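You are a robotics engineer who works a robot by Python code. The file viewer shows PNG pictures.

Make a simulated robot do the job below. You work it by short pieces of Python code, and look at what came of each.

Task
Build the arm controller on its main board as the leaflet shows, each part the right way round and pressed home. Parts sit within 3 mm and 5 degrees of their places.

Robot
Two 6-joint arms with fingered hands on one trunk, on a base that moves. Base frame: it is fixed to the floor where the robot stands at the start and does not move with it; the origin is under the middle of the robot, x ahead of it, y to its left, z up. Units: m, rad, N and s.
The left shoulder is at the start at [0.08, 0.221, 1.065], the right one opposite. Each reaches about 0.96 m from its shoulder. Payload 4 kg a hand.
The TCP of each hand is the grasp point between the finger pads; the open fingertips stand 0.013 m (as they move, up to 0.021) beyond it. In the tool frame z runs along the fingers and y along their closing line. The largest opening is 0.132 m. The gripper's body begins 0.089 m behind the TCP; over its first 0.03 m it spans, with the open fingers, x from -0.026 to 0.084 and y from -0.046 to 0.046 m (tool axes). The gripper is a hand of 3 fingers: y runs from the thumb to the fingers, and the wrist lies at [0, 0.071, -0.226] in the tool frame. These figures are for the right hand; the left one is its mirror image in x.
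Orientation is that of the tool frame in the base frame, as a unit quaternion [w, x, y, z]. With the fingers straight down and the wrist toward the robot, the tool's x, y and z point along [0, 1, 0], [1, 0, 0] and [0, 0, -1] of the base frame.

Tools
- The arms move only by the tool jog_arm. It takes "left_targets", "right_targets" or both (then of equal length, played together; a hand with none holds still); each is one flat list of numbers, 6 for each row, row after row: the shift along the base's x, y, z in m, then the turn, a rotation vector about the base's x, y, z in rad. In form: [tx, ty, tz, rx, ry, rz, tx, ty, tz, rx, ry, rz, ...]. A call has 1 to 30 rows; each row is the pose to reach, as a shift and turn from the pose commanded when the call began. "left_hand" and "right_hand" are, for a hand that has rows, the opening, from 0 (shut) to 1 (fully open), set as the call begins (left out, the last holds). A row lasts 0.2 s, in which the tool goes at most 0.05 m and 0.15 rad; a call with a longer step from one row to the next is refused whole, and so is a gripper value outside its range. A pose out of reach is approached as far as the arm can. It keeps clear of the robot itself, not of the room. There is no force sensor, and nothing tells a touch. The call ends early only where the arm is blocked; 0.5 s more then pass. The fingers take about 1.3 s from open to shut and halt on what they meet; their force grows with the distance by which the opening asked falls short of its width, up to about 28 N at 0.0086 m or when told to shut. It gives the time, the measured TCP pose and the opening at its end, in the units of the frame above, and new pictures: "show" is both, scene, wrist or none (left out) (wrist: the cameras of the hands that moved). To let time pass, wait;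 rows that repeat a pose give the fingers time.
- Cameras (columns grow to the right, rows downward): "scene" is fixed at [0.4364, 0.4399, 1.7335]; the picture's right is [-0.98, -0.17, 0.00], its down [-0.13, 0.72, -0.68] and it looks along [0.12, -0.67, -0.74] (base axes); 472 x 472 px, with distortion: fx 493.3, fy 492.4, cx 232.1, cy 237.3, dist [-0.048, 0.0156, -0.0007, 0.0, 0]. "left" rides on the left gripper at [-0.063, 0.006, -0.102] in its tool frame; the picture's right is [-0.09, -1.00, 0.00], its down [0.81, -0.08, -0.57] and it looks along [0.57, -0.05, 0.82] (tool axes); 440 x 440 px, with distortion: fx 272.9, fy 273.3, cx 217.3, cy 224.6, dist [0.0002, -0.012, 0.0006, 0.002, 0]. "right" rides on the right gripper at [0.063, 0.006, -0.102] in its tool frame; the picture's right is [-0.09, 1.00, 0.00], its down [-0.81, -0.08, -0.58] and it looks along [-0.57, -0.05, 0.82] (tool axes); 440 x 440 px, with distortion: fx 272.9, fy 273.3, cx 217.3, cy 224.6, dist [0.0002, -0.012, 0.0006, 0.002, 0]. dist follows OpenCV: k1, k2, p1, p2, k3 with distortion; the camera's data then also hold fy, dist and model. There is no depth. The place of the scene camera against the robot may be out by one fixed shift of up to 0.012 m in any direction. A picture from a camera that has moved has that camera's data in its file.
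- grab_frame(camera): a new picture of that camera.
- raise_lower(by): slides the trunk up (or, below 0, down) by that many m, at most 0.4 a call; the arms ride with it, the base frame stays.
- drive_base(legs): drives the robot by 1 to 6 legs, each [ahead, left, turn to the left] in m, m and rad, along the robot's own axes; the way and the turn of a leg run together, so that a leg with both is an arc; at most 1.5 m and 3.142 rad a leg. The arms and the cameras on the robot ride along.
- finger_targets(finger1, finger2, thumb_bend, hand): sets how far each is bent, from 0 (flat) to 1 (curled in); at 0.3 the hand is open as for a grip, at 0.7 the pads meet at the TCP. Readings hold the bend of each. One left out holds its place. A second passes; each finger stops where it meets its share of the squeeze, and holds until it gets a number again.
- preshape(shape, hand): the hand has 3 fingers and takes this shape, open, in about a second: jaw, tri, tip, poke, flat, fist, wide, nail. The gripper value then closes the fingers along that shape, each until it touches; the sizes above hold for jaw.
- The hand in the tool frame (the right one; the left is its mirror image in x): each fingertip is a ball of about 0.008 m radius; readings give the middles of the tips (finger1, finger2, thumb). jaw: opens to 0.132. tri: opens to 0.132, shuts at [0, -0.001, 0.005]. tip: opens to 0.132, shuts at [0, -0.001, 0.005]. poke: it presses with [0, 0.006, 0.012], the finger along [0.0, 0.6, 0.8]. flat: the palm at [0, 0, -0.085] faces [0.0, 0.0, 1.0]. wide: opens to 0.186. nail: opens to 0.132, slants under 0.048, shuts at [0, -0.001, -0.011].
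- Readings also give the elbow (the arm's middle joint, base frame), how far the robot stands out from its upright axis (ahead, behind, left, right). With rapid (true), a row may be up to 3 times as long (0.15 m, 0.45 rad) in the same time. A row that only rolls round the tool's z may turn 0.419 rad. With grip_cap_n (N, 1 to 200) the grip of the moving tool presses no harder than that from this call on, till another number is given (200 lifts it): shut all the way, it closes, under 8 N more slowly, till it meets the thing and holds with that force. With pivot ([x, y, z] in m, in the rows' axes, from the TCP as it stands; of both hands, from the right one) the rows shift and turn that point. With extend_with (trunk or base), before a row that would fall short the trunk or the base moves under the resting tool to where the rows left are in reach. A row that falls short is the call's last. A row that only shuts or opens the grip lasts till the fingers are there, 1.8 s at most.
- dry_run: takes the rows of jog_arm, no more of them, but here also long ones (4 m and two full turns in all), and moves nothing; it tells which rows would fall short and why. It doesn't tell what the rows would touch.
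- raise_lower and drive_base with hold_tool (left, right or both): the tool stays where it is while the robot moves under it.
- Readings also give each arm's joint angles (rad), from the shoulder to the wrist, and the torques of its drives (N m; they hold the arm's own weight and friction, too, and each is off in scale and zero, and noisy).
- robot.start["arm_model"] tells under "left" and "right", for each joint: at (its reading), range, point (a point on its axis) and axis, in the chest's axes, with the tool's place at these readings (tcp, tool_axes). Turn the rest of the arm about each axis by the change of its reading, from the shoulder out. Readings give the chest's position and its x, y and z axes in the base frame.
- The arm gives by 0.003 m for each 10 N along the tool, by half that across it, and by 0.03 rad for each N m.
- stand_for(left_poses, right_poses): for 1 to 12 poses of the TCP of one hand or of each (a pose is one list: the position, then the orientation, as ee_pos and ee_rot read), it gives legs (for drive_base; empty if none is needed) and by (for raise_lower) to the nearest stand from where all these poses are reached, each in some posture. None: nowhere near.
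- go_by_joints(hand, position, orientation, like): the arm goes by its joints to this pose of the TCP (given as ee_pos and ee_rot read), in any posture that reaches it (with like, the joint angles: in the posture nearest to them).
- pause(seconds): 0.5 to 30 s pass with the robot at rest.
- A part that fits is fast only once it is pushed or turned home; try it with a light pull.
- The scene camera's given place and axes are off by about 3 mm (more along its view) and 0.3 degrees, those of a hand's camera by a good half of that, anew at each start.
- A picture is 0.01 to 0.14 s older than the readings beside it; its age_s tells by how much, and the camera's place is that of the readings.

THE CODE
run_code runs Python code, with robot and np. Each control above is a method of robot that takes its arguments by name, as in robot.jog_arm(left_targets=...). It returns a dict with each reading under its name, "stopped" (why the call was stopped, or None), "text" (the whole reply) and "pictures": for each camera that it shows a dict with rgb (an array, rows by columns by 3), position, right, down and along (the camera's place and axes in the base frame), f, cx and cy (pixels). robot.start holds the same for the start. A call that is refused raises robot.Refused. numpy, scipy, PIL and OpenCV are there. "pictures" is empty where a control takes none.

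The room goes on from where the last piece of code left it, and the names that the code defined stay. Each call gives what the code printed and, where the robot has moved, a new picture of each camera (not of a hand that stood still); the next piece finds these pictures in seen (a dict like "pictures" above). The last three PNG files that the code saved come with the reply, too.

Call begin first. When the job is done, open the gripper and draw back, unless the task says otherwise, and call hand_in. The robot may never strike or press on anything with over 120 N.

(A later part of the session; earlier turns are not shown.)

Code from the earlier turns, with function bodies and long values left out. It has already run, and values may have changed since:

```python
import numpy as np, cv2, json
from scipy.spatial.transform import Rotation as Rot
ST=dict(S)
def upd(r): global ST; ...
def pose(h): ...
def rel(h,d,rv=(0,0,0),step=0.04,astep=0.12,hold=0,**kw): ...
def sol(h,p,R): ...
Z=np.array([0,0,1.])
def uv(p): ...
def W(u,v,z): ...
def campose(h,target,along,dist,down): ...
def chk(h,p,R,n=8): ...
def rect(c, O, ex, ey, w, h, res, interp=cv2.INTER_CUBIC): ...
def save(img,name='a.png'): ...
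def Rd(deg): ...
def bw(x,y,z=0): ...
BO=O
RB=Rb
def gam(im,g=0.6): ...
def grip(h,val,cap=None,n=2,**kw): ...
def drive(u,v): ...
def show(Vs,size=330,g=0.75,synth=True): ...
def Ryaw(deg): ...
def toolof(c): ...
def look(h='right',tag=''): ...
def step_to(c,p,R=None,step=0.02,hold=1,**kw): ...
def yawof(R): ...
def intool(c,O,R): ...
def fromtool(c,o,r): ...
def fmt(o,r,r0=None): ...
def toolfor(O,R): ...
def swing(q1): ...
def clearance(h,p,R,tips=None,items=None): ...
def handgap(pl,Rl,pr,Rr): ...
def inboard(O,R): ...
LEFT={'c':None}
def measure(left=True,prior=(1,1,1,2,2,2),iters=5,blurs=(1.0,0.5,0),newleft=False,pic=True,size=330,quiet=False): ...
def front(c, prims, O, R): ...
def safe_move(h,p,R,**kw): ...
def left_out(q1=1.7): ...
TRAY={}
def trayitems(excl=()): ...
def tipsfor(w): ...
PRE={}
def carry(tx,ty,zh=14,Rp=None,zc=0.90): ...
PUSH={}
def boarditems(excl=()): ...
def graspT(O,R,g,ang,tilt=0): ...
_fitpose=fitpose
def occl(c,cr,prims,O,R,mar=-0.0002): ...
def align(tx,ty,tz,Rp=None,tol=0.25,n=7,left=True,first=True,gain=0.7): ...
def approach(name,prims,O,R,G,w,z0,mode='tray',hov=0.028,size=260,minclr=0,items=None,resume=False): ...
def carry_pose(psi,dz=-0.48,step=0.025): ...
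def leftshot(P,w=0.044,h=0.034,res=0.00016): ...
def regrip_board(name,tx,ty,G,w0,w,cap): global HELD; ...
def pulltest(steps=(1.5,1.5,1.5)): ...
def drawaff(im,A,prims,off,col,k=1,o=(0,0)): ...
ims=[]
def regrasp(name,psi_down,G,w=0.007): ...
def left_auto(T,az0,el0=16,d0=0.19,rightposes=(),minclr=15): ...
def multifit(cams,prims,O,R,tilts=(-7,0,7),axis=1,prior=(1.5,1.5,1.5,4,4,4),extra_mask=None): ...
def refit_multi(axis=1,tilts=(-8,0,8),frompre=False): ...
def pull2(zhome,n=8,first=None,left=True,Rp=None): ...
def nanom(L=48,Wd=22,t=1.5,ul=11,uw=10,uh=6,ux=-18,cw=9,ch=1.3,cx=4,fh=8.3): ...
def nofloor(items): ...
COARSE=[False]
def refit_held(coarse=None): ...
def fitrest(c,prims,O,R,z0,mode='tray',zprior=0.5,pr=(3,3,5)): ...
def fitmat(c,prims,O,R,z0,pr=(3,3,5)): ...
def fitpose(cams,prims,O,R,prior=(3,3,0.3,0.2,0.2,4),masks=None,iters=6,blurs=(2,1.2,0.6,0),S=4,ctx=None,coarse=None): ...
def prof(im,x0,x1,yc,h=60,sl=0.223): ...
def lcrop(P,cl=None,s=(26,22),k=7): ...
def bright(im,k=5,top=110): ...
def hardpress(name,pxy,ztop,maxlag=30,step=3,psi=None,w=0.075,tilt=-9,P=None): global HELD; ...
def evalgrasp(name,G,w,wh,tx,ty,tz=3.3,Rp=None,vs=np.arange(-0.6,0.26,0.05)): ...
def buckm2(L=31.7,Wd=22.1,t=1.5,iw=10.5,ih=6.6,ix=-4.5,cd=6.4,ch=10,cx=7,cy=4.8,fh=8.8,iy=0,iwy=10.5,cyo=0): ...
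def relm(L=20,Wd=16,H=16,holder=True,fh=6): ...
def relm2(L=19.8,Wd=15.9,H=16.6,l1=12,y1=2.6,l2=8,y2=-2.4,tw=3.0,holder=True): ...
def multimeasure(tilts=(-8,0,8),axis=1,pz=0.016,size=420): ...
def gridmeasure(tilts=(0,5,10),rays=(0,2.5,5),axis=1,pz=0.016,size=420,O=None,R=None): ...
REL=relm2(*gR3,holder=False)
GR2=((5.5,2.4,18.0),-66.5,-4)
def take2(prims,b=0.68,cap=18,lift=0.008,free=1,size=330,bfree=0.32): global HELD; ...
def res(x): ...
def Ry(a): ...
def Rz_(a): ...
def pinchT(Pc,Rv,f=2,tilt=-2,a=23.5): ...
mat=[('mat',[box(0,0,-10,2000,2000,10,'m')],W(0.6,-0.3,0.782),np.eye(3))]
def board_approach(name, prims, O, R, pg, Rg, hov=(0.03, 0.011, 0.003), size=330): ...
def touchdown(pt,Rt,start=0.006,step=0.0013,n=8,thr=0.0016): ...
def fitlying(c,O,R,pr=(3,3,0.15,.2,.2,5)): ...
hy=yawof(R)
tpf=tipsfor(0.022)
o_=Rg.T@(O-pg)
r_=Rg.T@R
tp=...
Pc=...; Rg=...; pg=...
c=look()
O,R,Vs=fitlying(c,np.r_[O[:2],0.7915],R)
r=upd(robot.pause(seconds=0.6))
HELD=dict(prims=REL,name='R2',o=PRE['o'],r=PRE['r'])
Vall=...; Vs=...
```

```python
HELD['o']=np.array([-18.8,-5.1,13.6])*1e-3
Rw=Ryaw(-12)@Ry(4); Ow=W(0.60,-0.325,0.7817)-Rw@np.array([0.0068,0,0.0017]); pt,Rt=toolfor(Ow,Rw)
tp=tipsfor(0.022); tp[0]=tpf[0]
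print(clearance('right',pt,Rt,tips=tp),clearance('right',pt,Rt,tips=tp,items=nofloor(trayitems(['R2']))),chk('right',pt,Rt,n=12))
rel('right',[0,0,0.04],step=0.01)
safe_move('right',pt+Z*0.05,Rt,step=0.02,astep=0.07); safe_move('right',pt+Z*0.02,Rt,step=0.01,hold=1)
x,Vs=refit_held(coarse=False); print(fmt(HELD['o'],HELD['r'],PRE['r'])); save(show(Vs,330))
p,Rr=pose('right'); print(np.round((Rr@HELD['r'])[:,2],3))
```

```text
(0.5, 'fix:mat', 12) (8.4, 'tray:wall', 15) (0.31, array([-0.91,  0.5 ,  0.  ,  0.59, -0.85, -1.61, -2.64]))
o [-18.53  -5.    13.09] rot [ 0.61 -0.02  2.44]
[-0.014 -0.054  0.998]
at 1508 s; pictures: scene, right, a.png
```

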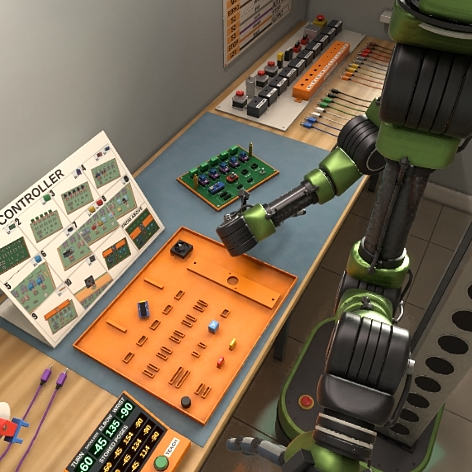

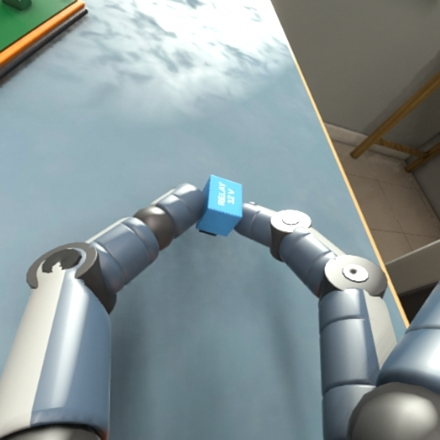

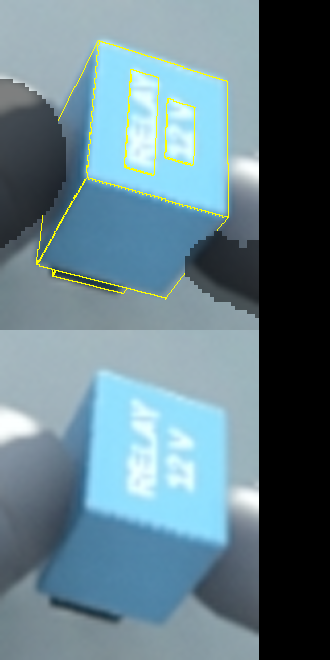

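```python
Rw=Ryaw(-12)@Ry(9); Ow=W(0.60,-0.325,0.7817)-Rw@np.array([0.0068,0,0.0017]); pt,Rt=toolfor(Ow,Rw)
print(clearance('right',pt,Rt,tips=tp),clearance('right',pt,Rt,tips=tp,items=nofloor(trayitems(['R2']))))
safe_move('right',pt+Z*0.005,Rt,step=0.005,hold=2); zc=0.005
for k in range(6):
    r=rel('right',[0,0,-0.0012],step=0.002,hold=2); zc-=0.0012; z=pose('right')[0][2]-pt[2]; x,Vs=refit_held(coarse=False); p,Rr=pose('right')
    up=(Rr@HELD['r'])[:,2]; print(round(zc*1e3,1),round(z*1e3,1),r['right_joint torques'][1],r['right_joint torques'][3],'tilt',round(np.degrees(np.arccos(up[2])),1))
    if (z-zc>0.0016 and zc<0.001) or np.degrees(np.arccos(up[2]))<4: break
save(show(Vs,330))
```

```text
(1.8, 'fix:mat', 13) (24.5, 'tray:wall', 15)
3.8 3.1 11.81 4.5 tilt 8.8
2.6 2.8 10.68 4.78 tilt 8.9
1.4 1.7 11.11 5.16 tilt 9.0
0.2 1.2 11.62 4.45 tilt 7.0
-1.0 -0.8 10.32 3.76 tilt 4.5
-2.2 -1.6 10.25 4.29 tilt 0.4
at 1514 s; pictures: scene, right, a.png
```

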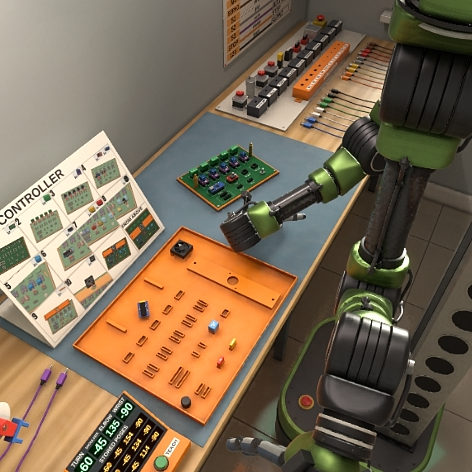

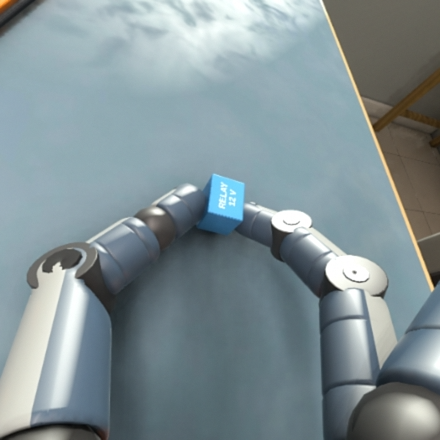

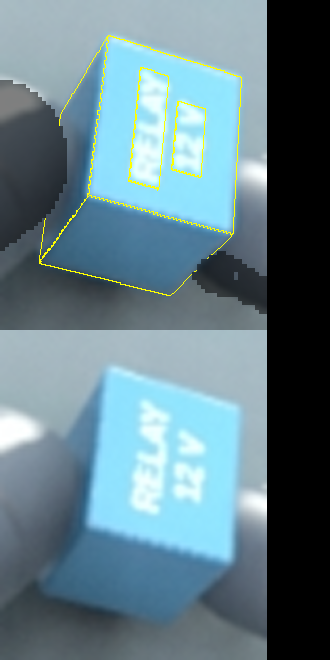

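```python
p,Rr=pose('right'); Om=p+Rr@HELD['o']; hy=yawof(Rr@HELD['r'])
rel('right',[0,0,0.0008],step=0.002,hold=1)
r=upd(robot.finger_targets(hand='right',finger2=0.625,thumb_bend=0.625)); print(r['right_fingertips'])
rel('right',[0,0,0.04],step=0.006,hold=1); HELD={}
pg,Rg=graspT(np.r_[Om[:2],0.7797],Ryaw(hy),*GR2); safe_move('right',pg+Z*0.05,Rg,step=0.02,astep=0.08)
grip('right',0.03/0.132,n=6)
c=look(); O,R,x,Vs=fitrest(c,REL,Om,Ryaw(hy),0.7797,'mat',pr=(4,4,8)); print(uv(O),yawof(R),np.round(x,1)); TRAY['R2']=(REL,O,R); save(show(Vs,400))
```

```text
[[0.0121, 0.1028, -0.0135], [-0.0123, 0.0213, 0.0051], [-0.0001, -0.022, 0.0041]]
[ 0.6036 -0.3195  0.7797] -9.178069679843826 [ 0.2 -0.  -0.   0.   0.  -0.2]
at 1524 s; pictures: scene, right, a.png
```

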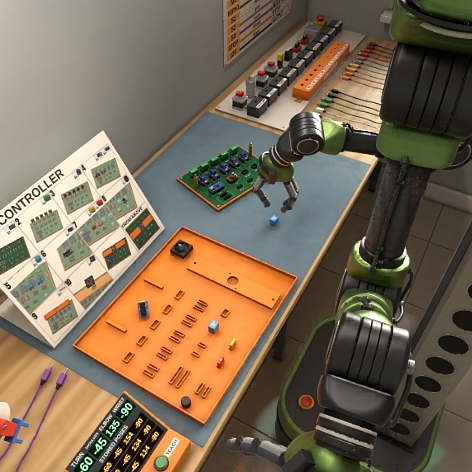

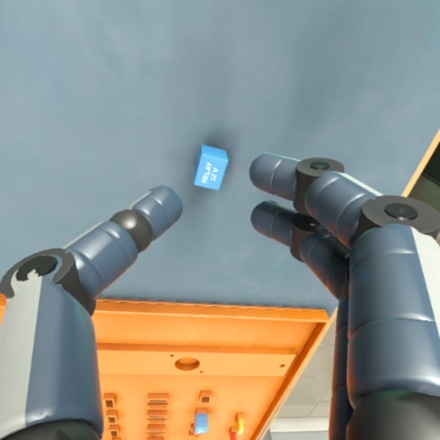

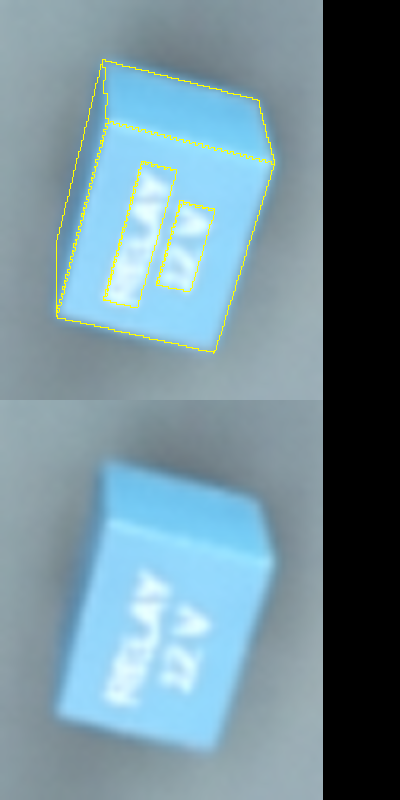

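```python
rel('right',[0,0,0.02])
for sh in ('tri','tip','jaw'):
    upd(robot.preshape(shape=sh,hand='right'))
    for w in (0.03,0.014):
        r=grip('right',w/0.132,cap=14,n=7); print(sh,w,r['right_grip_width'],r['right_fingertips'])
```

```text
tri 0.03 0.0296 [[0.0118, 0.0237, 0.005], [-0.0118, 0.0218, 0.0052], [-0.0003, -0.0242, 0.0037]]
tri 0.014 0.0139 [[0.0118, 0.0143, 0.0044], [-0.0119, 0.0148, 0.0051], [-0.0002, -0.0164, 0.0044]]
tip 0.03 0.031 [[0.0122, 0.0211, 0.0054], [-0.0116, 0.0225, 0.0052], [-0.0001, -0.0238, 0.0045]]
tip 0.014 0.014 [[0.0117, 0.0152, 0.0052], [-0.0117, 0.0136, 0.0048], [-0.0006, -0.0154, 0.005]]
jaw 0.03 0.0286 [[0.0118, 0.0239, 0.0048], [-0.0122, 0.0223, 0.0052], [0.0003, -0.0238, 0.0035]]
jaw 0.014 0.0139 [[0.0107, 0.0153, 0.0051], [-0.0123, 0.0152, 0.0043], [-0.0005, -0.0163, 0.0042]]
at 1544 s; pictures: scene, right
```

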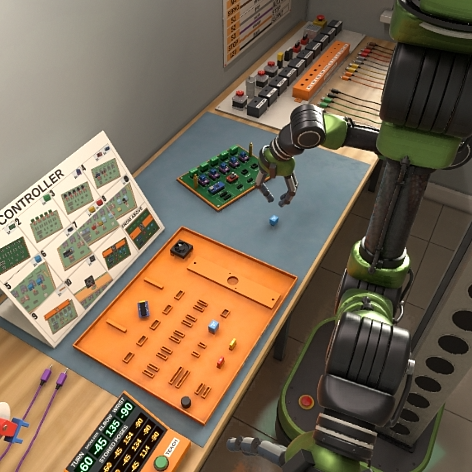

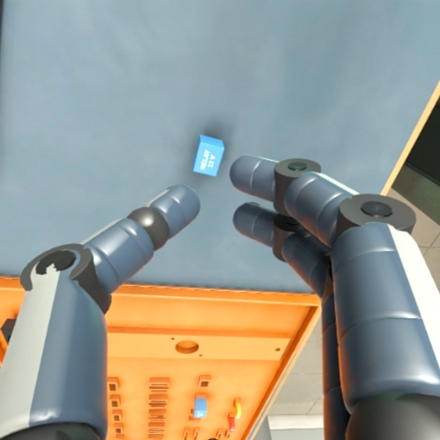

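```python
GR2=((5.5,2.4,19.0),-66.5,-4)
prims,O,R=TRAY['R2']
e=approach('R2',prims,O,R,GR2,0.021,0.7797,'edge',items=nofloor(trayitems(['R2'])),size=330)
assert np.abs(e).max()<1.3
COARSE[0]=True; take2(REL,b=0.677,cap=18); COARSE[0]=False
```

```text
hover shift [ 0.2 -0.2  0. ] -0.0 fine [ 0.1 -0.2  0.   0.   0.  -0. ]
clr (129.5, 'tray:wall', 12)
grasp err (tool) [ 0.19 -0.42  3.26] at [ 0.6035 -0.3193  0.7797] -8.9 fine [ 0.6 -0.3  0.   0.   0.  -0.2]
grasp err (tool) [-0.05 -0.46 -0.44] at [ 0.6037 -0.3196  0.7796] -9.0 fine [ 0.1 -0.3 -0.1  0.   0.  -0.1]
[[0.0118, 0.0713, 0.0051], [-0.0122, 0.0129, 0.0056], [-0.0002, -0.0149, 0.0035]] [0.32, 0.67, 0.67]
[[0.0118, 0.0713, 0.0051], [-0.0122, 0.0129, 0.0056], [-0.0002, -0.0149, 0.0035]] before o [-6.06 -2.37 23.01] after o [-6.22 -1.41 22.33] rot [1.45 2.94 2.44]
after wait [ 0.2  0.   0.1  0.4 -0.7 -0.2] [[0.0118, 0.0713, 0.0051], [-0.0122, 0.0129, 0.0056], [-0.0002, -0.0149, 0.0035]]
at 1555 s; pictures: scene, right, a.png
```

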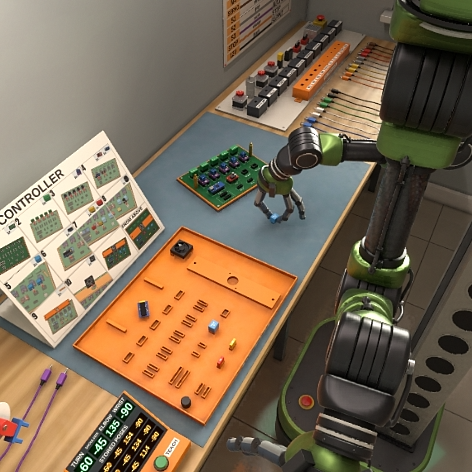

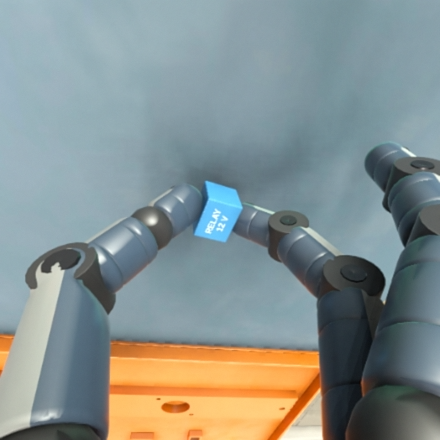

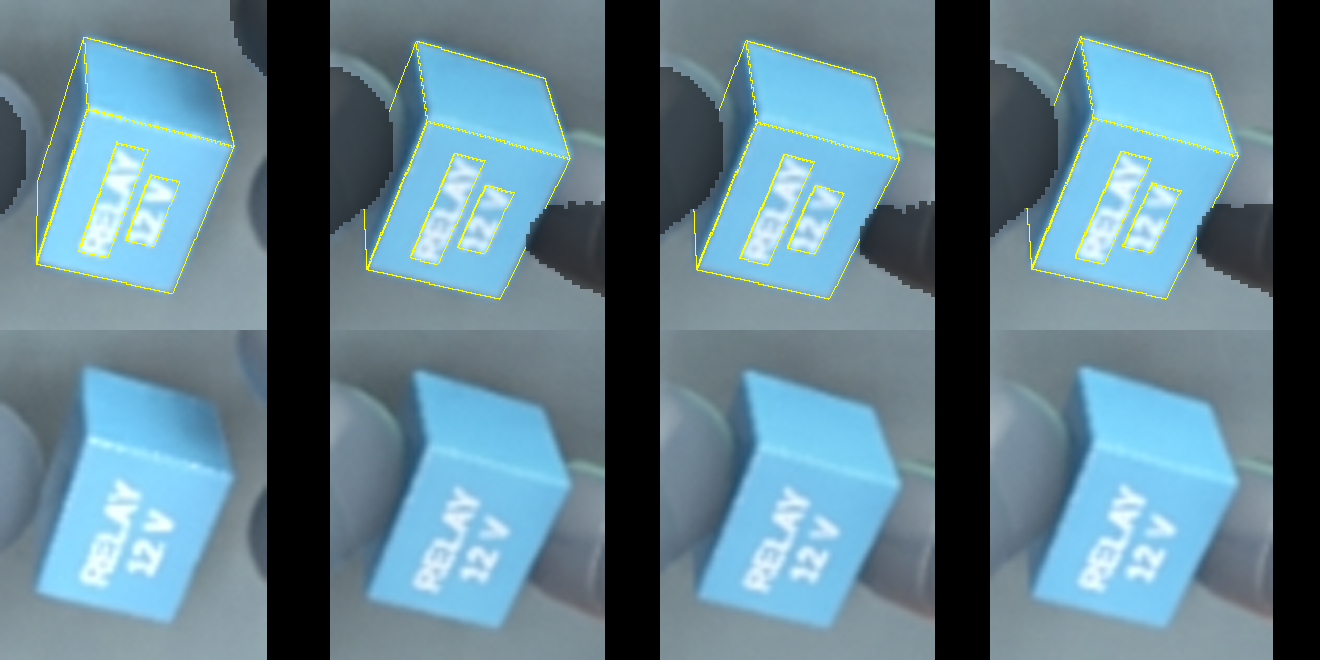

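```python
rel('right',[0,0,0.04],step=0.01)
carry_pose(165,dz=-0.50); drive(0.215,-0.55)
pz,Rz=toolfor(bw(0.08,-0.028,0.0),RB); print(yawof(Rz)%360,clearance('right',pz,Rz),clearance('right',pz-Z*0.002,Rz))
carry(80,-28,zh=15)
left_auto(bw(0.08,-0.028,0.012),55,20,0.21,rightposes=[(pz,Rz)])
for k in range(2): crr,O,R=measure(True,prior=(2,2,2.5,3,3,3),iters=8,blurs=(1.5,1.2,1.0,0.7,0.5,0),newleft=(k==0),size=420)
ok=align(80,-28,7.4,first=False,n=8,tol=0.22); print(ok,np.round(HELD['o']*1000,1))
```

```text
base (array([ 0.2108, -0.5489]), -0.325)
187.57580534123986 (3.5, 'D5:fin1', 11) (2.1, 'D5:fin1', 11)
right clr at home (3.5, 'D5:fin1', 11) margin 0.34
left view 55 20 0.21
left clr (28.9, 'nano:pcb', 13) [np.float64(56.9), np.float64(59.1)]
part [ 79.45 -27.12  13.54] [-0.39  1.13 -0.14] tcp [ 85.89 -23.23  35.33] slip [ 0.2  0.1  0.1  1.  -0.4 -0. ] ncc [0.89 0.86] w 0.0713
part [ 79.42 -27.07  13.59] [-0.26  1.29 -0.1 ] tcp [ 85.89 -23.23  35.33] slip [ 0.1 -0.   0.1  0.1 -0.2  0. ] ncc [0.89 0.87] w 0.0713
part [ 79.43 -27.06  13.6 ] [-0.24  1.27 -0.16] tcp [ 85.89 -23.23  35.33] slip [ 0.  -0.   0.  -0.   0.  -0.1] ncc [0.89 0.87] w 0.0713
part [ 79.57 -27.96   8.23] [-0.49 -0.09  0.08] tcp [ 85.39 -24.08  29.87] slip [-0.2 -0.1  0.2  0.1  0.6 -0.3] ncc [0.89 0.82] w 0.0713
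part [ 79.8  -28.     7.61] [-0.04  0.38  0.08] tcp [ 85.85 -24.35  29.07] slip [ 0.3  0.   0.2  0.1 -0.6  0. ] ncc [0.89 0.85] w 0.0713
True [-6.4 -1.9 21.6]
at 1574 s; pictures: scene, right, left, a.png
```

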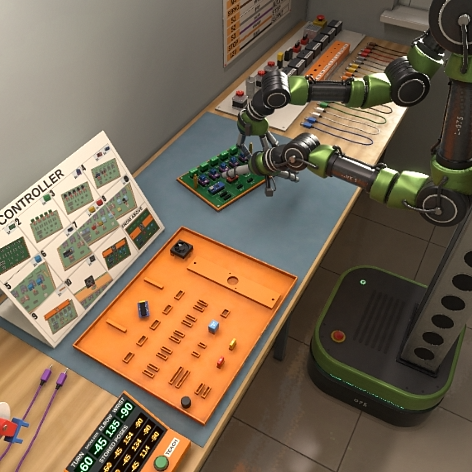

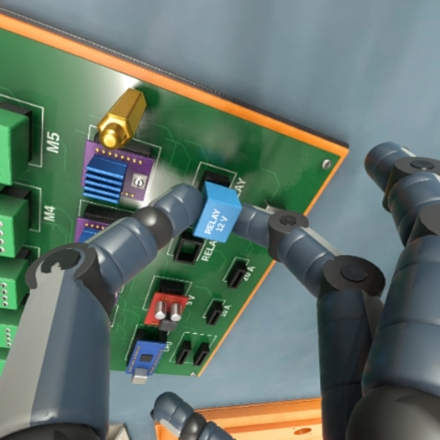

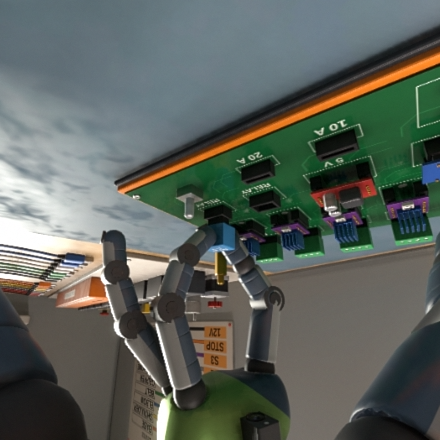

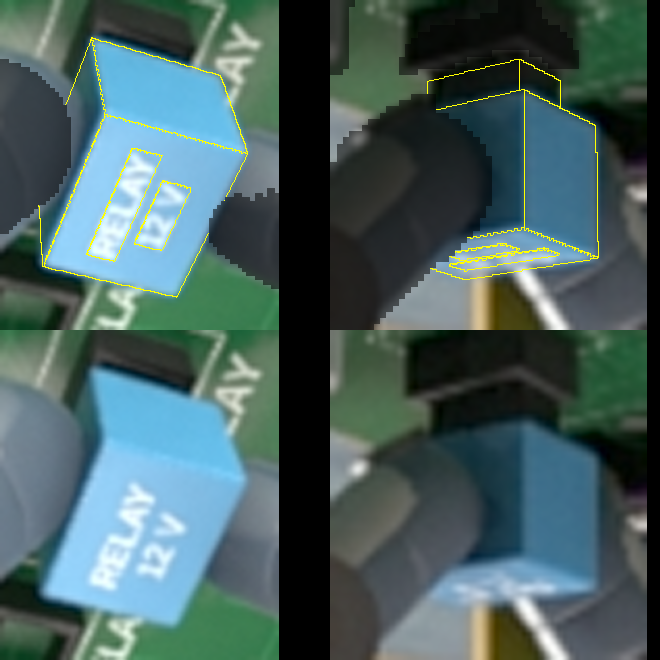

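```python
def measure2(tx,ty,zs,size=330,Rp=None):
    crr,O,R=measure(True,iters=1,blurs=(0.7,),quiet=True,pic=False); cams=HELD['cams']; prims=HELD['prims']; best=None
    Rp=np.eye(3) if Rp is None else Rp
    b0,a0=inboard(O,R@Rp.T)
    for z in zs+[b0[2]]:
        O1,R1=bw(tx/1e3,ty/1e3,z/1e3),RB@Rp
        ms=[occl(c,crr,prims,O1,R1)|front(c,prims,O1,R1) for c in cams]
        O1,R1,x,sd,Vs=_fitpose(cams,prims,O1,R1,(1,1,2,3,3,2),ms,8,(1.5,1.2,0.8,0.5,0),4)
        e=sum(np.minimum(np.abs(v.img-v.m0).mean(2),30)[v.use].mean() for v in Vs)
        if best is None or e<best[0]: best=(e,O1,R1,Vs)
    HELD['o'],HELD['r']=intool(crr,best[1],best[2]); save(show(best[3],size)); return crr,best[1],best[2]
def push3(tx,ty,steps,cont=False,zstop=0.8,maxlag=8,maxtilt=4,zmouth=6.0,Rp=None):
    crr=HELD['cams'][0]; O,R=fromtool(crr,HELD['o'],HELD['r']); b,a=inboard(O,R if Rp is None else R@Rp.T); tc=RB.T@(toolof(crr)[0]-BO)*1000
    if not cont: PUSH.update(cmd=tc[2],off=(tc-b)[:2])
    for d in steps:
        dxy=np.clip((np.array([tx,ty])+PUSH['off']-tc[:2])*0.7,-0.6,0.6)
        r=rel('right',RB@np.r_[dxy,-d]*1e-3,step=0.003,hold=1); PUSH['cmd']-=d
        crr,O,R=measure2(tx,ty,[b[2],b[2]-2.5],Rp=Rp); b,a=inboard(O,R if Rp is None else R@Rp.T); tc=RB.T@(toolof(crr)[0]-BO)*1000; PUSH['lag']=tc[2]-PUSH['cmd']
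        print('  part',np.round(b,2),np.round(a,1),'hand off',np.round(tc[:2]-[tx,ty]-PUSH['off'],1),'z %.1f grip z %.1f lag %.1f'%(tc[2],tc[2]-b[2],PUSH['lag']),np.round(np.array(r['right_fingertips'])[1:,1:]*1000,1).tolist(),r['right_joint torques'][3])
        if b[2]<zstop or PUSH['lag']>maxlag or np.abs(a).max()>maxtilt or r['stopped']: break
    return b,a
b,a=push3(80,-28,(1.8,2,2,1.5),zstop=4.2)
```

```text
part [ 79.62 -28.08   7.22] [-0.3  0.8  0.1] hand off [-0.2  0. ] z 28.7 grip z 21.5 lag 1.4 [[12.4, 5.4], [-14.9, 3.5]] 5.23
  part [ 79.67 -28.04   6.29] [-0.9  0.3 -0. ] hand off [-0.4  0.2] z 27.3 grip z 21.1 lag 2.1 [[12.4, 5.4], [-14.9, 3.5]] 4.66
  part [ 79.72 -27.96   5.97] [1.3 5.4 0.8] hand off [0.4 0.3] z 23.2 grip z 17.3 lag -0.0 [[15.1, 7.0], [-13.5, 3.9]] 5.14
at 1576 s; pictures: scene, right, a.png
```

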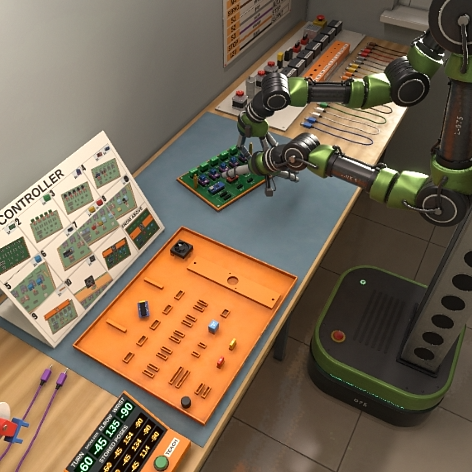

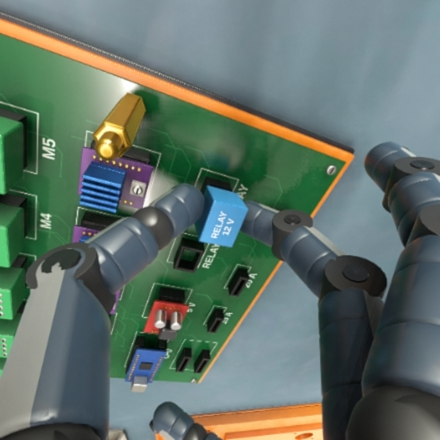

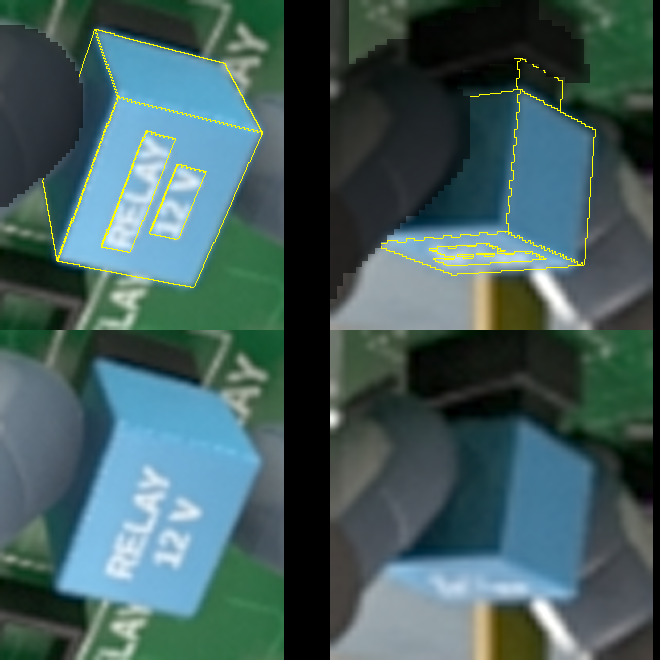

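```python
def status(tx,ty,zs):
    crr,O,R=measure2(tx,ty,zs); b,a=inboard(O,R); tc=RB.T@(toolof(crr)[0]-BO)*1000
    print('  part',np.round(b,2),np.round(a,1),'tcp',np.round(tc,1),'grip z %.1f'%(tc[2]-b[2]),np.round(np.array(ST['right_fingertips'])[1:,1:]*1000,1).tolist(),ST['right_joint torques'][3]); return crr,O,R,b,a
crr=HELD['cams'][0]; O,R=fromtool(crr,HELD['o'],HELD['r'])
def nudge(crr,O,R,d,rv):
    # shift d (mm, board axes) and turn rv (deg, board axes) about the part's foot
    piv=O+R@np.array([0,0,0.0015]); p0,R0=toolof(crr); dR=Rot.from_rotvec(RB@np.radians(rv)).as_matrix()
    return rel('right',piv+dR@(p0-piv)+RB@np.array(d)*1e-3-p0,RB@np.radians(rv),step=0.001,astep=0.02,hold=3)
nudge(crr,O,R,[0.6,0,0.2],[-0.7,-2.5,0]); crr,O,R,b,a=status(80,-28,[6,4])
```

```text
part [ 79.27 -28.37   4.83] [-7.6  1.9 -1.7] tcp [ 86.7 -23.9  23.7] grip z 18.9 [[10.8, 4.5], [-16.6, 6.4]] 4.94
at 1578 s; pictures: scene, a.png
```

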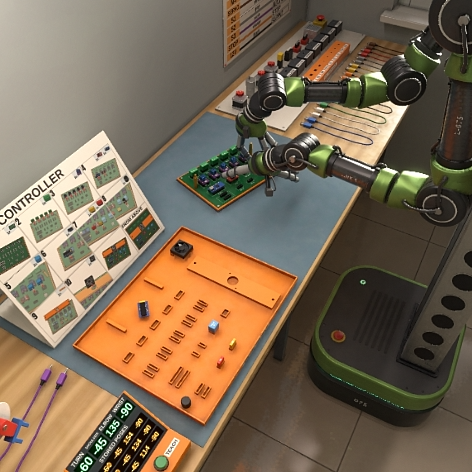

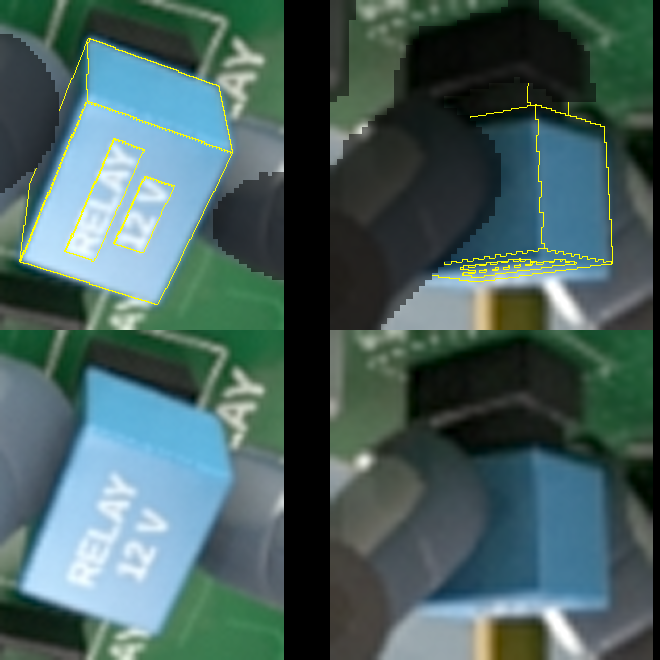

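```python
rel('right',[0,0,0.009],step=0.003,hold=2)
crr,O,R=measure(True,iters=1,quiet=True,pic=False); crr,O,R=gridmeasure((-5,0),(0,2),axis=0,pz=0.013)
print(ST['right_fingertips'])
rel('right',[0,0,0.03],step=0.008)
Rw=Ryaw(-18.8); pt,Rt=toolfor(W(0.59,-0.42,0.7794),Rw); print(clearance('right',pt,Rt),chk('right',pt,Rt),handgap(*pose('left'),pt,Rt),handgap(*pose('left'),pt+Z*0.06,Rt))
print(uv(BO),uv(bw(0,-0.09,0)),uv(bw(0.12,-0.09,0)))
```

```text
0 -5 [array([ 79.36, -29.89,  14.13]), array([-11.77,   3.76,  -1.19])] 7.29 [-9.2 -1.  18.1]
0 0 [array([ 79.4, -29.1,  14.1]), array([-9.84,  3.94, -1.81])] 7.21 [-8.8 -1.7 18. ]
2 -5 [array([ 79.42, -29.91,  14.25]), array([-12.  ,   3.75,  -1.29])] 7.31 [-9.1 -1.  18. ]
2 0 [array([ 79.34, -29.33,  14.14]), array([-10.43,   4.12,  -1.69])] 7.17 [-8.9 -1.5 18. ]
[[0.0118, 0.0713, 0.0051], [-0.0111, 0.0108, 0.0045], [0.0001, -0.0166, 0.0064]]
(-0.6, 'fix:mat', 13) (0.35, array([-1.02,  0.14,  0.  ,  1.45, -0.63, -1.26, -2.23])) -41.4 -52.3
[ 0.8047 -0.4304  0.7939] [ 0.7195 -0.4014  0.794 ] [ 0.6808 -0.515   0.7937]
at 1580 s; pictures: scene, right, a.png
```

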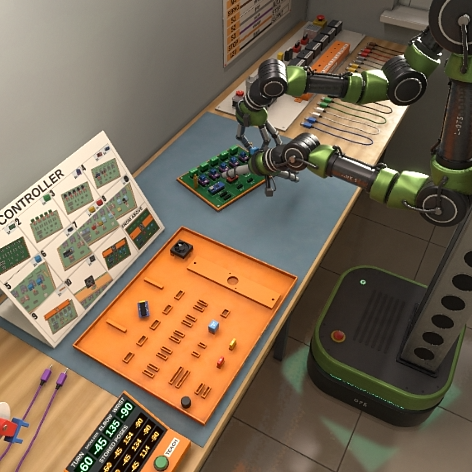

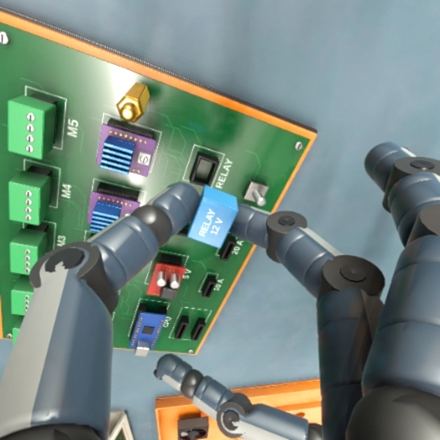

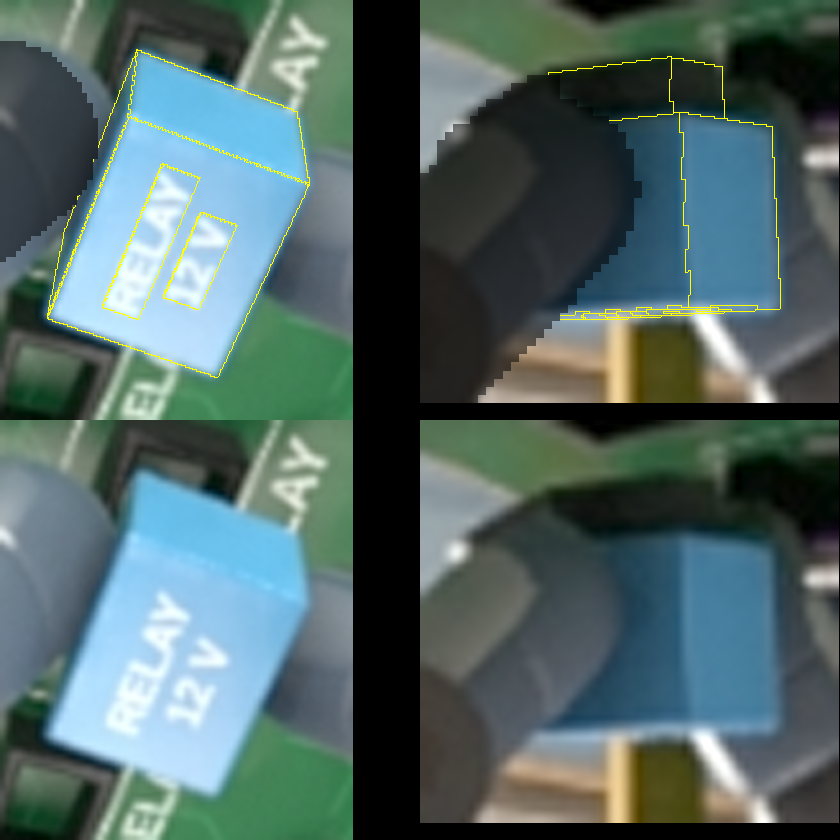

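```python
p,Rr=pose('right'); safe_move('right',np.r_[p[:2],0.89],Rr); left_out()
Rw=Ryaw(-18.8)@Rot.from_rotvec([np.radians(-2),0,0]).as_matrix(); pt,Rt=toolfor(W(0.63,-0.42,0.7797),Rw); print(clearance('right',pt,Rt),chk('right',pt,Rt))
lag=touchdown(pt,Rt,n=6,thr=0.0013)
x,Vs=refit_held(coarse=False); p,Rr=pose('right'); up=(Rr@HELD['r'])[:,2]; print('tilt',np.round(uv(up),3),ST['right_fingertips']); save(show(Vs,330))
```

```text
(-0.9, 'fix:mat', 13) (0.32, array([-0.93,  0.2 ,  0.  ,  1.37, -0.56, -1.2 , -2.31]))
touchdown 4.7/3.4/5.8 3.4/2.4/5.9 2.1/1.9/5.8 0.8/0.3/5.5 -0.5/-1.2/4.9 -1.8/1.1/4.5
tilt [-0.051  0.07   0.996] [[0.0118, 0.0713, 0.0051], [-0.0116, 0.0153, 0.0067], [0.0005, -0.0094, 0.003]]
at 1598 s; pictures: scene, right, left, a.png
```

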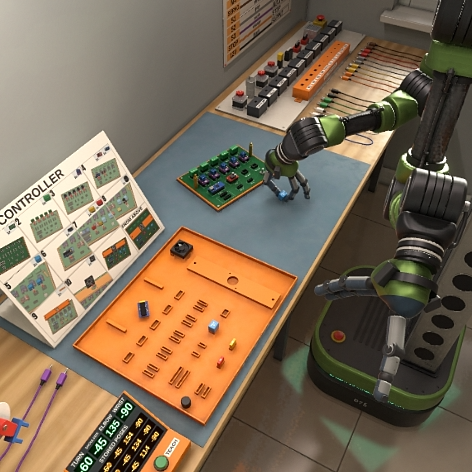

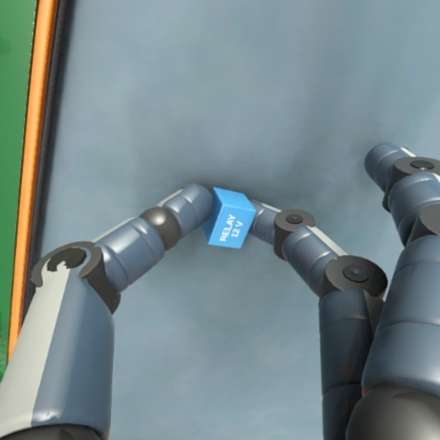

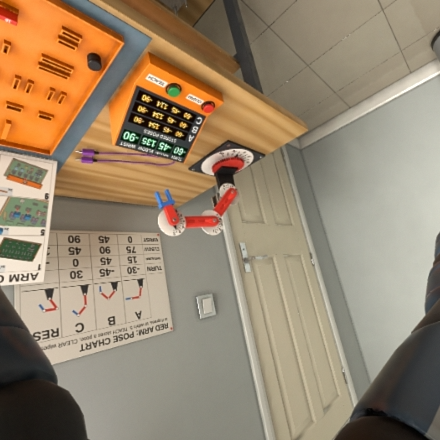

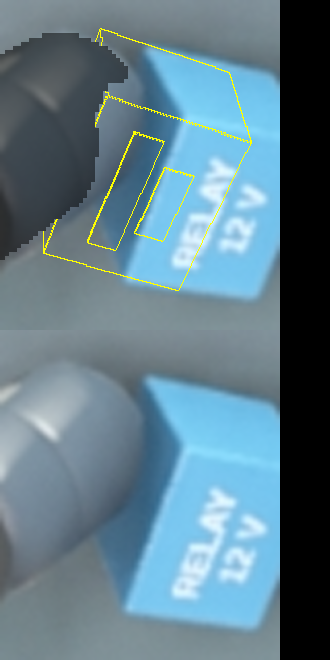

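```python
def solo_grid(rolls,pz=0.013,dys=(0,),axis=0):
    c=look(); O,R=fromtool(c,HELD['o'],HELD['r']); prims=HELD['prims']; best=None
    for t in rolls:
        for dy in dys:
            piv=O+R@np.array([0,0,pz]); dR=Rot.from_rotvec(R[:,axis]*np.radians(t)).as_matrix(); R1=dR@R; O1=piv+dR@(O-piv)+toolof(c)[1][:,1]*dy*1e-3
            for k in range(2): O1,R1,x,sd,Vs=_fitpose([c],prims,O1,R1,(2,2,1,5,5,4),[occl(c,c,prims,O1,R1)],7,(1.5,1.0,0.6,0),4)
            e=np.minimum(np.abs(Vs[0].img-Vs[0].m0).mean(2),30)[Vs[0].use].mean(); print(t,dy,round(e,2),np.round(uv(O1),4),np.round(uv(R1[:,2]),3))
            if best is None or e<best[0]: best=(e,O1,R1,Vs)
    HELD['o'],HELD['r']=intool(c,best[1],best[2]); save(show(best[3],400)); return c,best[1],best[2]
c,O,R=solo_grid((15,25),dys=(3,6))
```

```text
15 3 11.45 [ 0.6306 -0.4207  0.7803] [-0.281  0.182  0.942]
15 6 6.23 [ 0.6265 -0.42    0.7825] [-0.196  0.09   0.976]
25 3 6.19 [ 0.6264 -0.4198  0.7823] [-0.195  0.083  0.977]
25 6 6.22 [ 0.6265 -0.4198  0.7823] [-0.196  0.09   0.976]
at 1598 s; pictures: a.png
```

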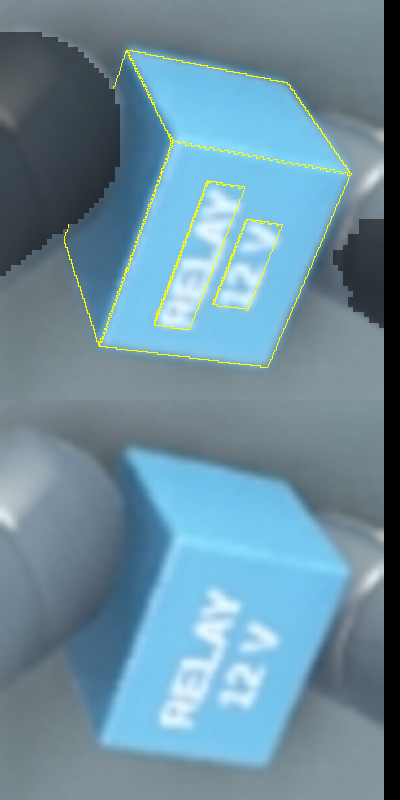

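```python
rel('right',[0,0,0.006],step=0.002,hold=2); print(ST['right_fingertips'])
c,O,R=solo_grid((0,-15),dys=(0,))
def level_to(c,O,R,z,hy=None):
    Rw=Ryaw(yawof(R) if hy is None else hy); pt,Rt=toolfor(np.r_[O[:2],z],Rw); return pt,Rt
pt,Rt=level_to(c,O,R,0.7797); print(clearance('right',pt,Rt))
step_to(c,pt+Z*0.006,Rt,step=0.003,astep=0.04,hold=2); print(ST['right_fingertips'])
c,O,R=solo_grid((0,),dys=(0,))
```

```text
[[0.0118, 0.0713, 0.0051], [-0.0126, 0.0152, 0.0066], [0.0007, -0.0102, 0.0028]]
0 0 6.08 [ 0.627  -0.4212  0.7845] [-0.127  0.081  0.989]
-15 0 5.94 [ 0.6269 -0.4212  0.7846] [-0.119  0.083  0.989]
(-0.4, 'fix:mat', 13)
[[0.0118, 0.0713, 0.0051], [-0.0126, 0.0152, 0.0066], [0.0007, -0.0102, 0.0028]]
0 0 5.87 [ 0.6278 -0.4219  0.7859] [-0.009 -0.005  1.   ]
at 1600 s; pictures: scene, right, a.png
```

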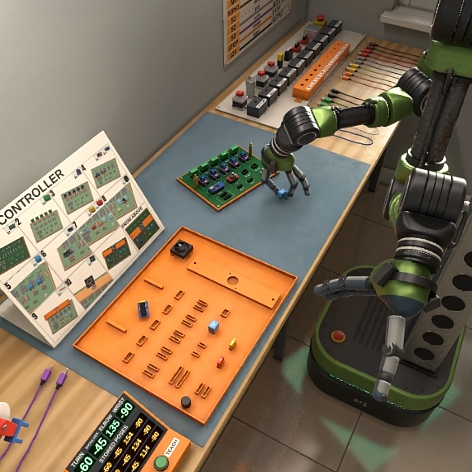

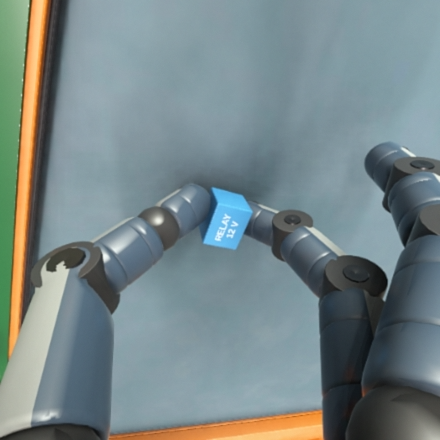

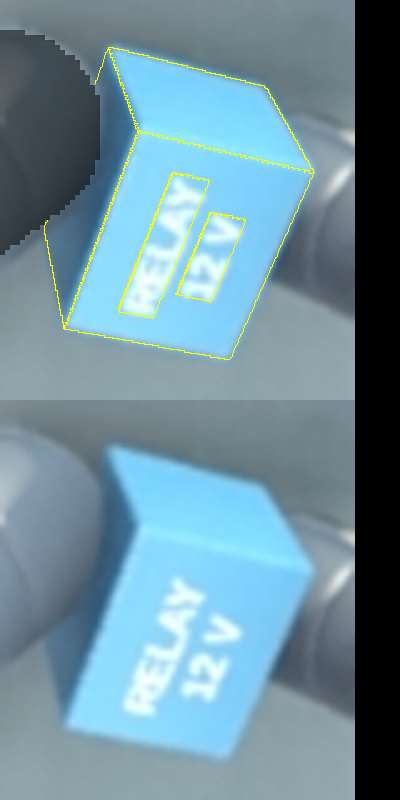

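```python
rel('right',[0,0,-0.0045],step=0.002,hold=3)
c,O,R=solo_grid((0,),dys=(0,)); 
d=O[2]-0.7803
if d>0.0005: rel('right',[0,0,-d],step=0.002,hold=3); c,O,R=solo_grid((0,),dys=(0,))
assert R[2,2]>0.993
r=upd(robot.finger_targets(hand='right',finger2=0.62,thumb_bend=0.62)); print(r['right_fingertips'])
rel('right',[0,0,0.03],step=0.006,hold=1); HELD={}
c=look(); O,R,x,Vs=fitrest(c,REL,O,Ryaw(yawof(R)),0.7797,'mat',pr=(4,4,8)); print(uv(O),yawof(R),np.round(x,1)); TRAY['R2']=(REL,O,R); save(show(Vs,400))
```

```text
0 0 5.93 [ 0.6275 -0.421   0.7815] [-0.009 -0.012  1.   ]
0 0 6.06 [ 0.6266 -0.4209  0.781 ] [-0.011  0.     1.   ]
[[0.0118, 0.0713, 0.0051], [-0.0117, 0.0202, 0.006], [-0.0005, -0.0184, 0.0049]]
[ 0.6277 -0.4207  0.7798] -9.709235251024953 [ 0.1 -0.1  0.1  0.   0.  -0.2]
at 1605 s; pictures: scene, right, a.png
```

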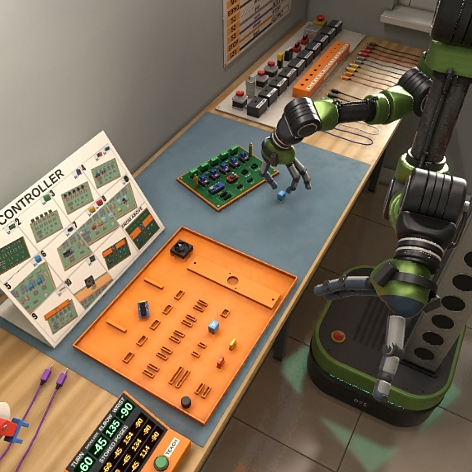

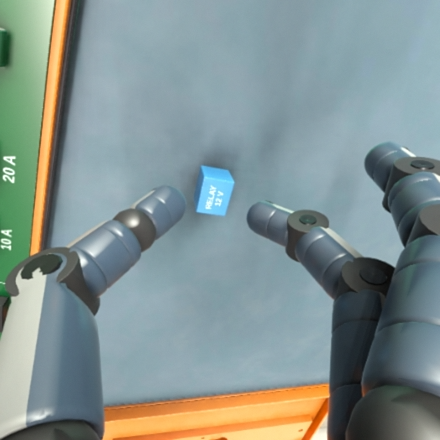

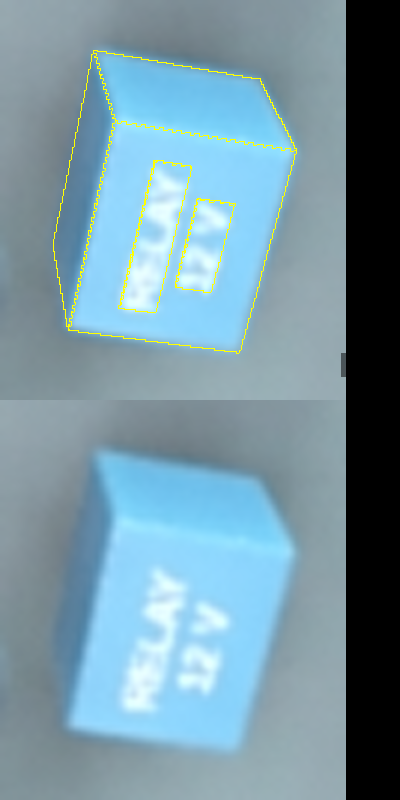

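```python
Tn=W(0.63,-0.42,0.87); Rn=Rd(170.3); safe_move('right',Tn,Rn)
a=Rn[:,0]*np.cos(0.15)-Z*np.sin(0.15); print(uv(a))
pl,Rl=campose('left',Tn,a,0.175,Z); print(uv(pl),clearance('left',pl,Rl),clearance('left',pl,Rl,items=trayitems([])),handgap(pl,Rl,Tn,Rn),sol('left',pl,Rl)[:1])
swing(0.0); safe_move('left',pl+Z*0.06,Rl); safe_move('left',pl,Rl,hold=1); LEFT['c']=None
ims=[]
def sidepic(h=0.034):
    cl=look('left'); p,Rr=pose('right'); im=rect(cl,p+Rr@np.array([-0.012,0,0.0]),Rr[:,1],-Rr[:,2],0.09,0.06,0.0002); im=gam(im.astype(np.float32),0.6).copy()
    for t in ST['right_fingertips'][1:]: cv2.circle(im,(int(225+t[1]/0.0002),int(150+t[2]/0.0002)),40,(255,255,0),1)
    return im
for sh in ('jaw','nail'):
    upd(robot.preshape(shape=sh,hand='right'))
    for w in (0.03,0.016,0.006):
        r=grip('right',w/0.132,cap=14,n=8); print(sh,w,r['right_grip_width'],r['right_fingertips']); ims.append(sidepic())
save(np.vstack([np.hstack(ims[:3]),np.hstack(ims[3:])]))
```

```text
[-0.1666 -0.9746 -0.1494]
[ 0.6398 -0.3647  0.8709] (72.1, 'fix:mat', 3) (97.4, 'tray:wall', 16) 58.6 [(array([ 0.42, -0.12,  0.  ,  1.73,  1.04, -1.39,  2.69]), 0.31)]
Traceback (most recent call last):
  File "code258", line 5, in <module>
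    swing(0.0); safe_move('left',pl+Z*0.06,Rl); safe_move('left',pl,Rl,hold=1); LEFT['c']=None
                ~~~~~~~~~^^^^^^^^^^^^^^^^^^^^^
  File "code63", line 4, in safe_move
    if m<0.0 and not(q is not None and margin(h,q)>0.02 and m>-0.01): raise RuntimeError('unreachable %s %s %s'%(h,m,q))
                                                                      ^^^^^^^^^^^^^^^^^^^^^^^^^^^^^^^^^^^^^^^^^^^^^^^^^^
RuntimeError: unreachable left -0.44 [ 0.43 -0.12  0.    1.91  1.03 -1.49 -3.44]
at 1611 s; pictures: scene, right, left
```

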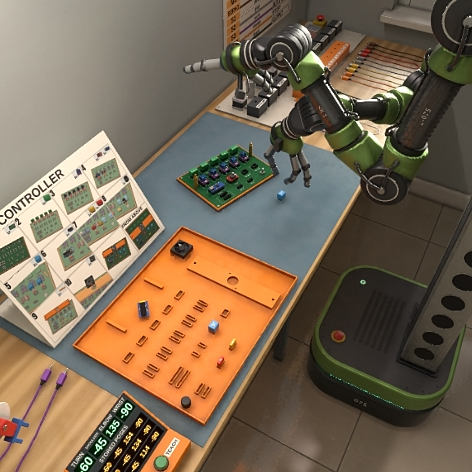

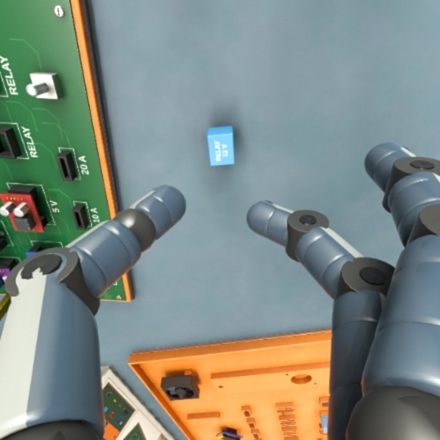

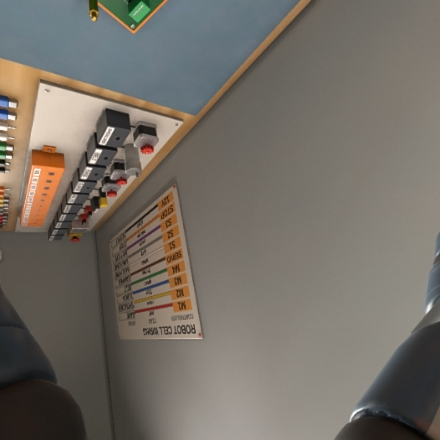

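```python
Tn=W(0.66,-0.44,0.87); Rn=Rd(200); safe_move('right',Tn,Rn)
a=Rn[:,0]*np.cos(0.2)-Z*np.sin(0.2)
pl,Rl=campose('left',Tn,a,0.175,Z); print(uv(pl),clearance('left',pl,Rl),handgap(pl,Rl,Tn,Rn),chk('left',pl+Z*0.06,Rl))
safe_move('left',pl+Z*0.06-a*0.03,Rl); safe_move('left',pl,Rl,hold=1); LEFT['c']=None
ims=[]
def sidepic(h=0.034):
    cl=look('left'); p,Rr=pose('right'); im=rect(cl,p+Rr@np.array([-0.012,0,0.0]),Rr[:,1],-Rr[:,2],0.09,0.06,0.0002); im=gam(im.astype(np.float32),0.6).copy()
    for t in ST['right_fingertips'][1:]: cv2.circle(im,(int(225+t[1]/0.0002),int(150+t[2]/0.0002)),40,(255,255,0),1)
    return im
for sh in ('jaw','nail'):
    upd(robot.preshape(shape=sh,hand='right'))
    for w in (0.03,0.016,0.006):
        r=grip('right',w/0.132,cap=14,n=8); print(sh,w,r['right_grip_width'],r['right_fingertips']); ims.append(sidepic())
save(np.vstack([np.hstack(ims[:3]),np.hstack(ims[3:])]))
```

```text
[ 0.6411 -0.3873  0.8737] (76.1, 'fix:mat', 3) 56.4 (-0.02, array([ 0.29, -0.38,  0.  ,  2.16,  0.69, -0.98, -3.02]))
Traceback (most recent call last):
  File "code259", line 5, in <module>
    safe_move('left',pl+Z*0.06-a*0.03,Rl); safe_move('left',pl,Rl,hold=1); LEFT['c']=None
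    ~~~~~~~~~^^^^^^^^^^^^^^^^^^^^^^^^^^^^
  File "code63", line 4, in safe_move
    if m<0.0 and not(q is not None and margin(h,q)>0.02 and m>-0.01): raise RuntimeError('unreachable %s %s %s'%(h,m,q))
                                                                      ^^^^^^^^^^^^^^^^^^^^^^^^^^^^^^^^^^^^^^^^^^^^^^^^^^
RuntimeError: unreachable left -0.11 [ 0.41 -0.38  0.    2.18  0.76 -1.08 -3.12]
at 1613 s; pictures: scene, right
```

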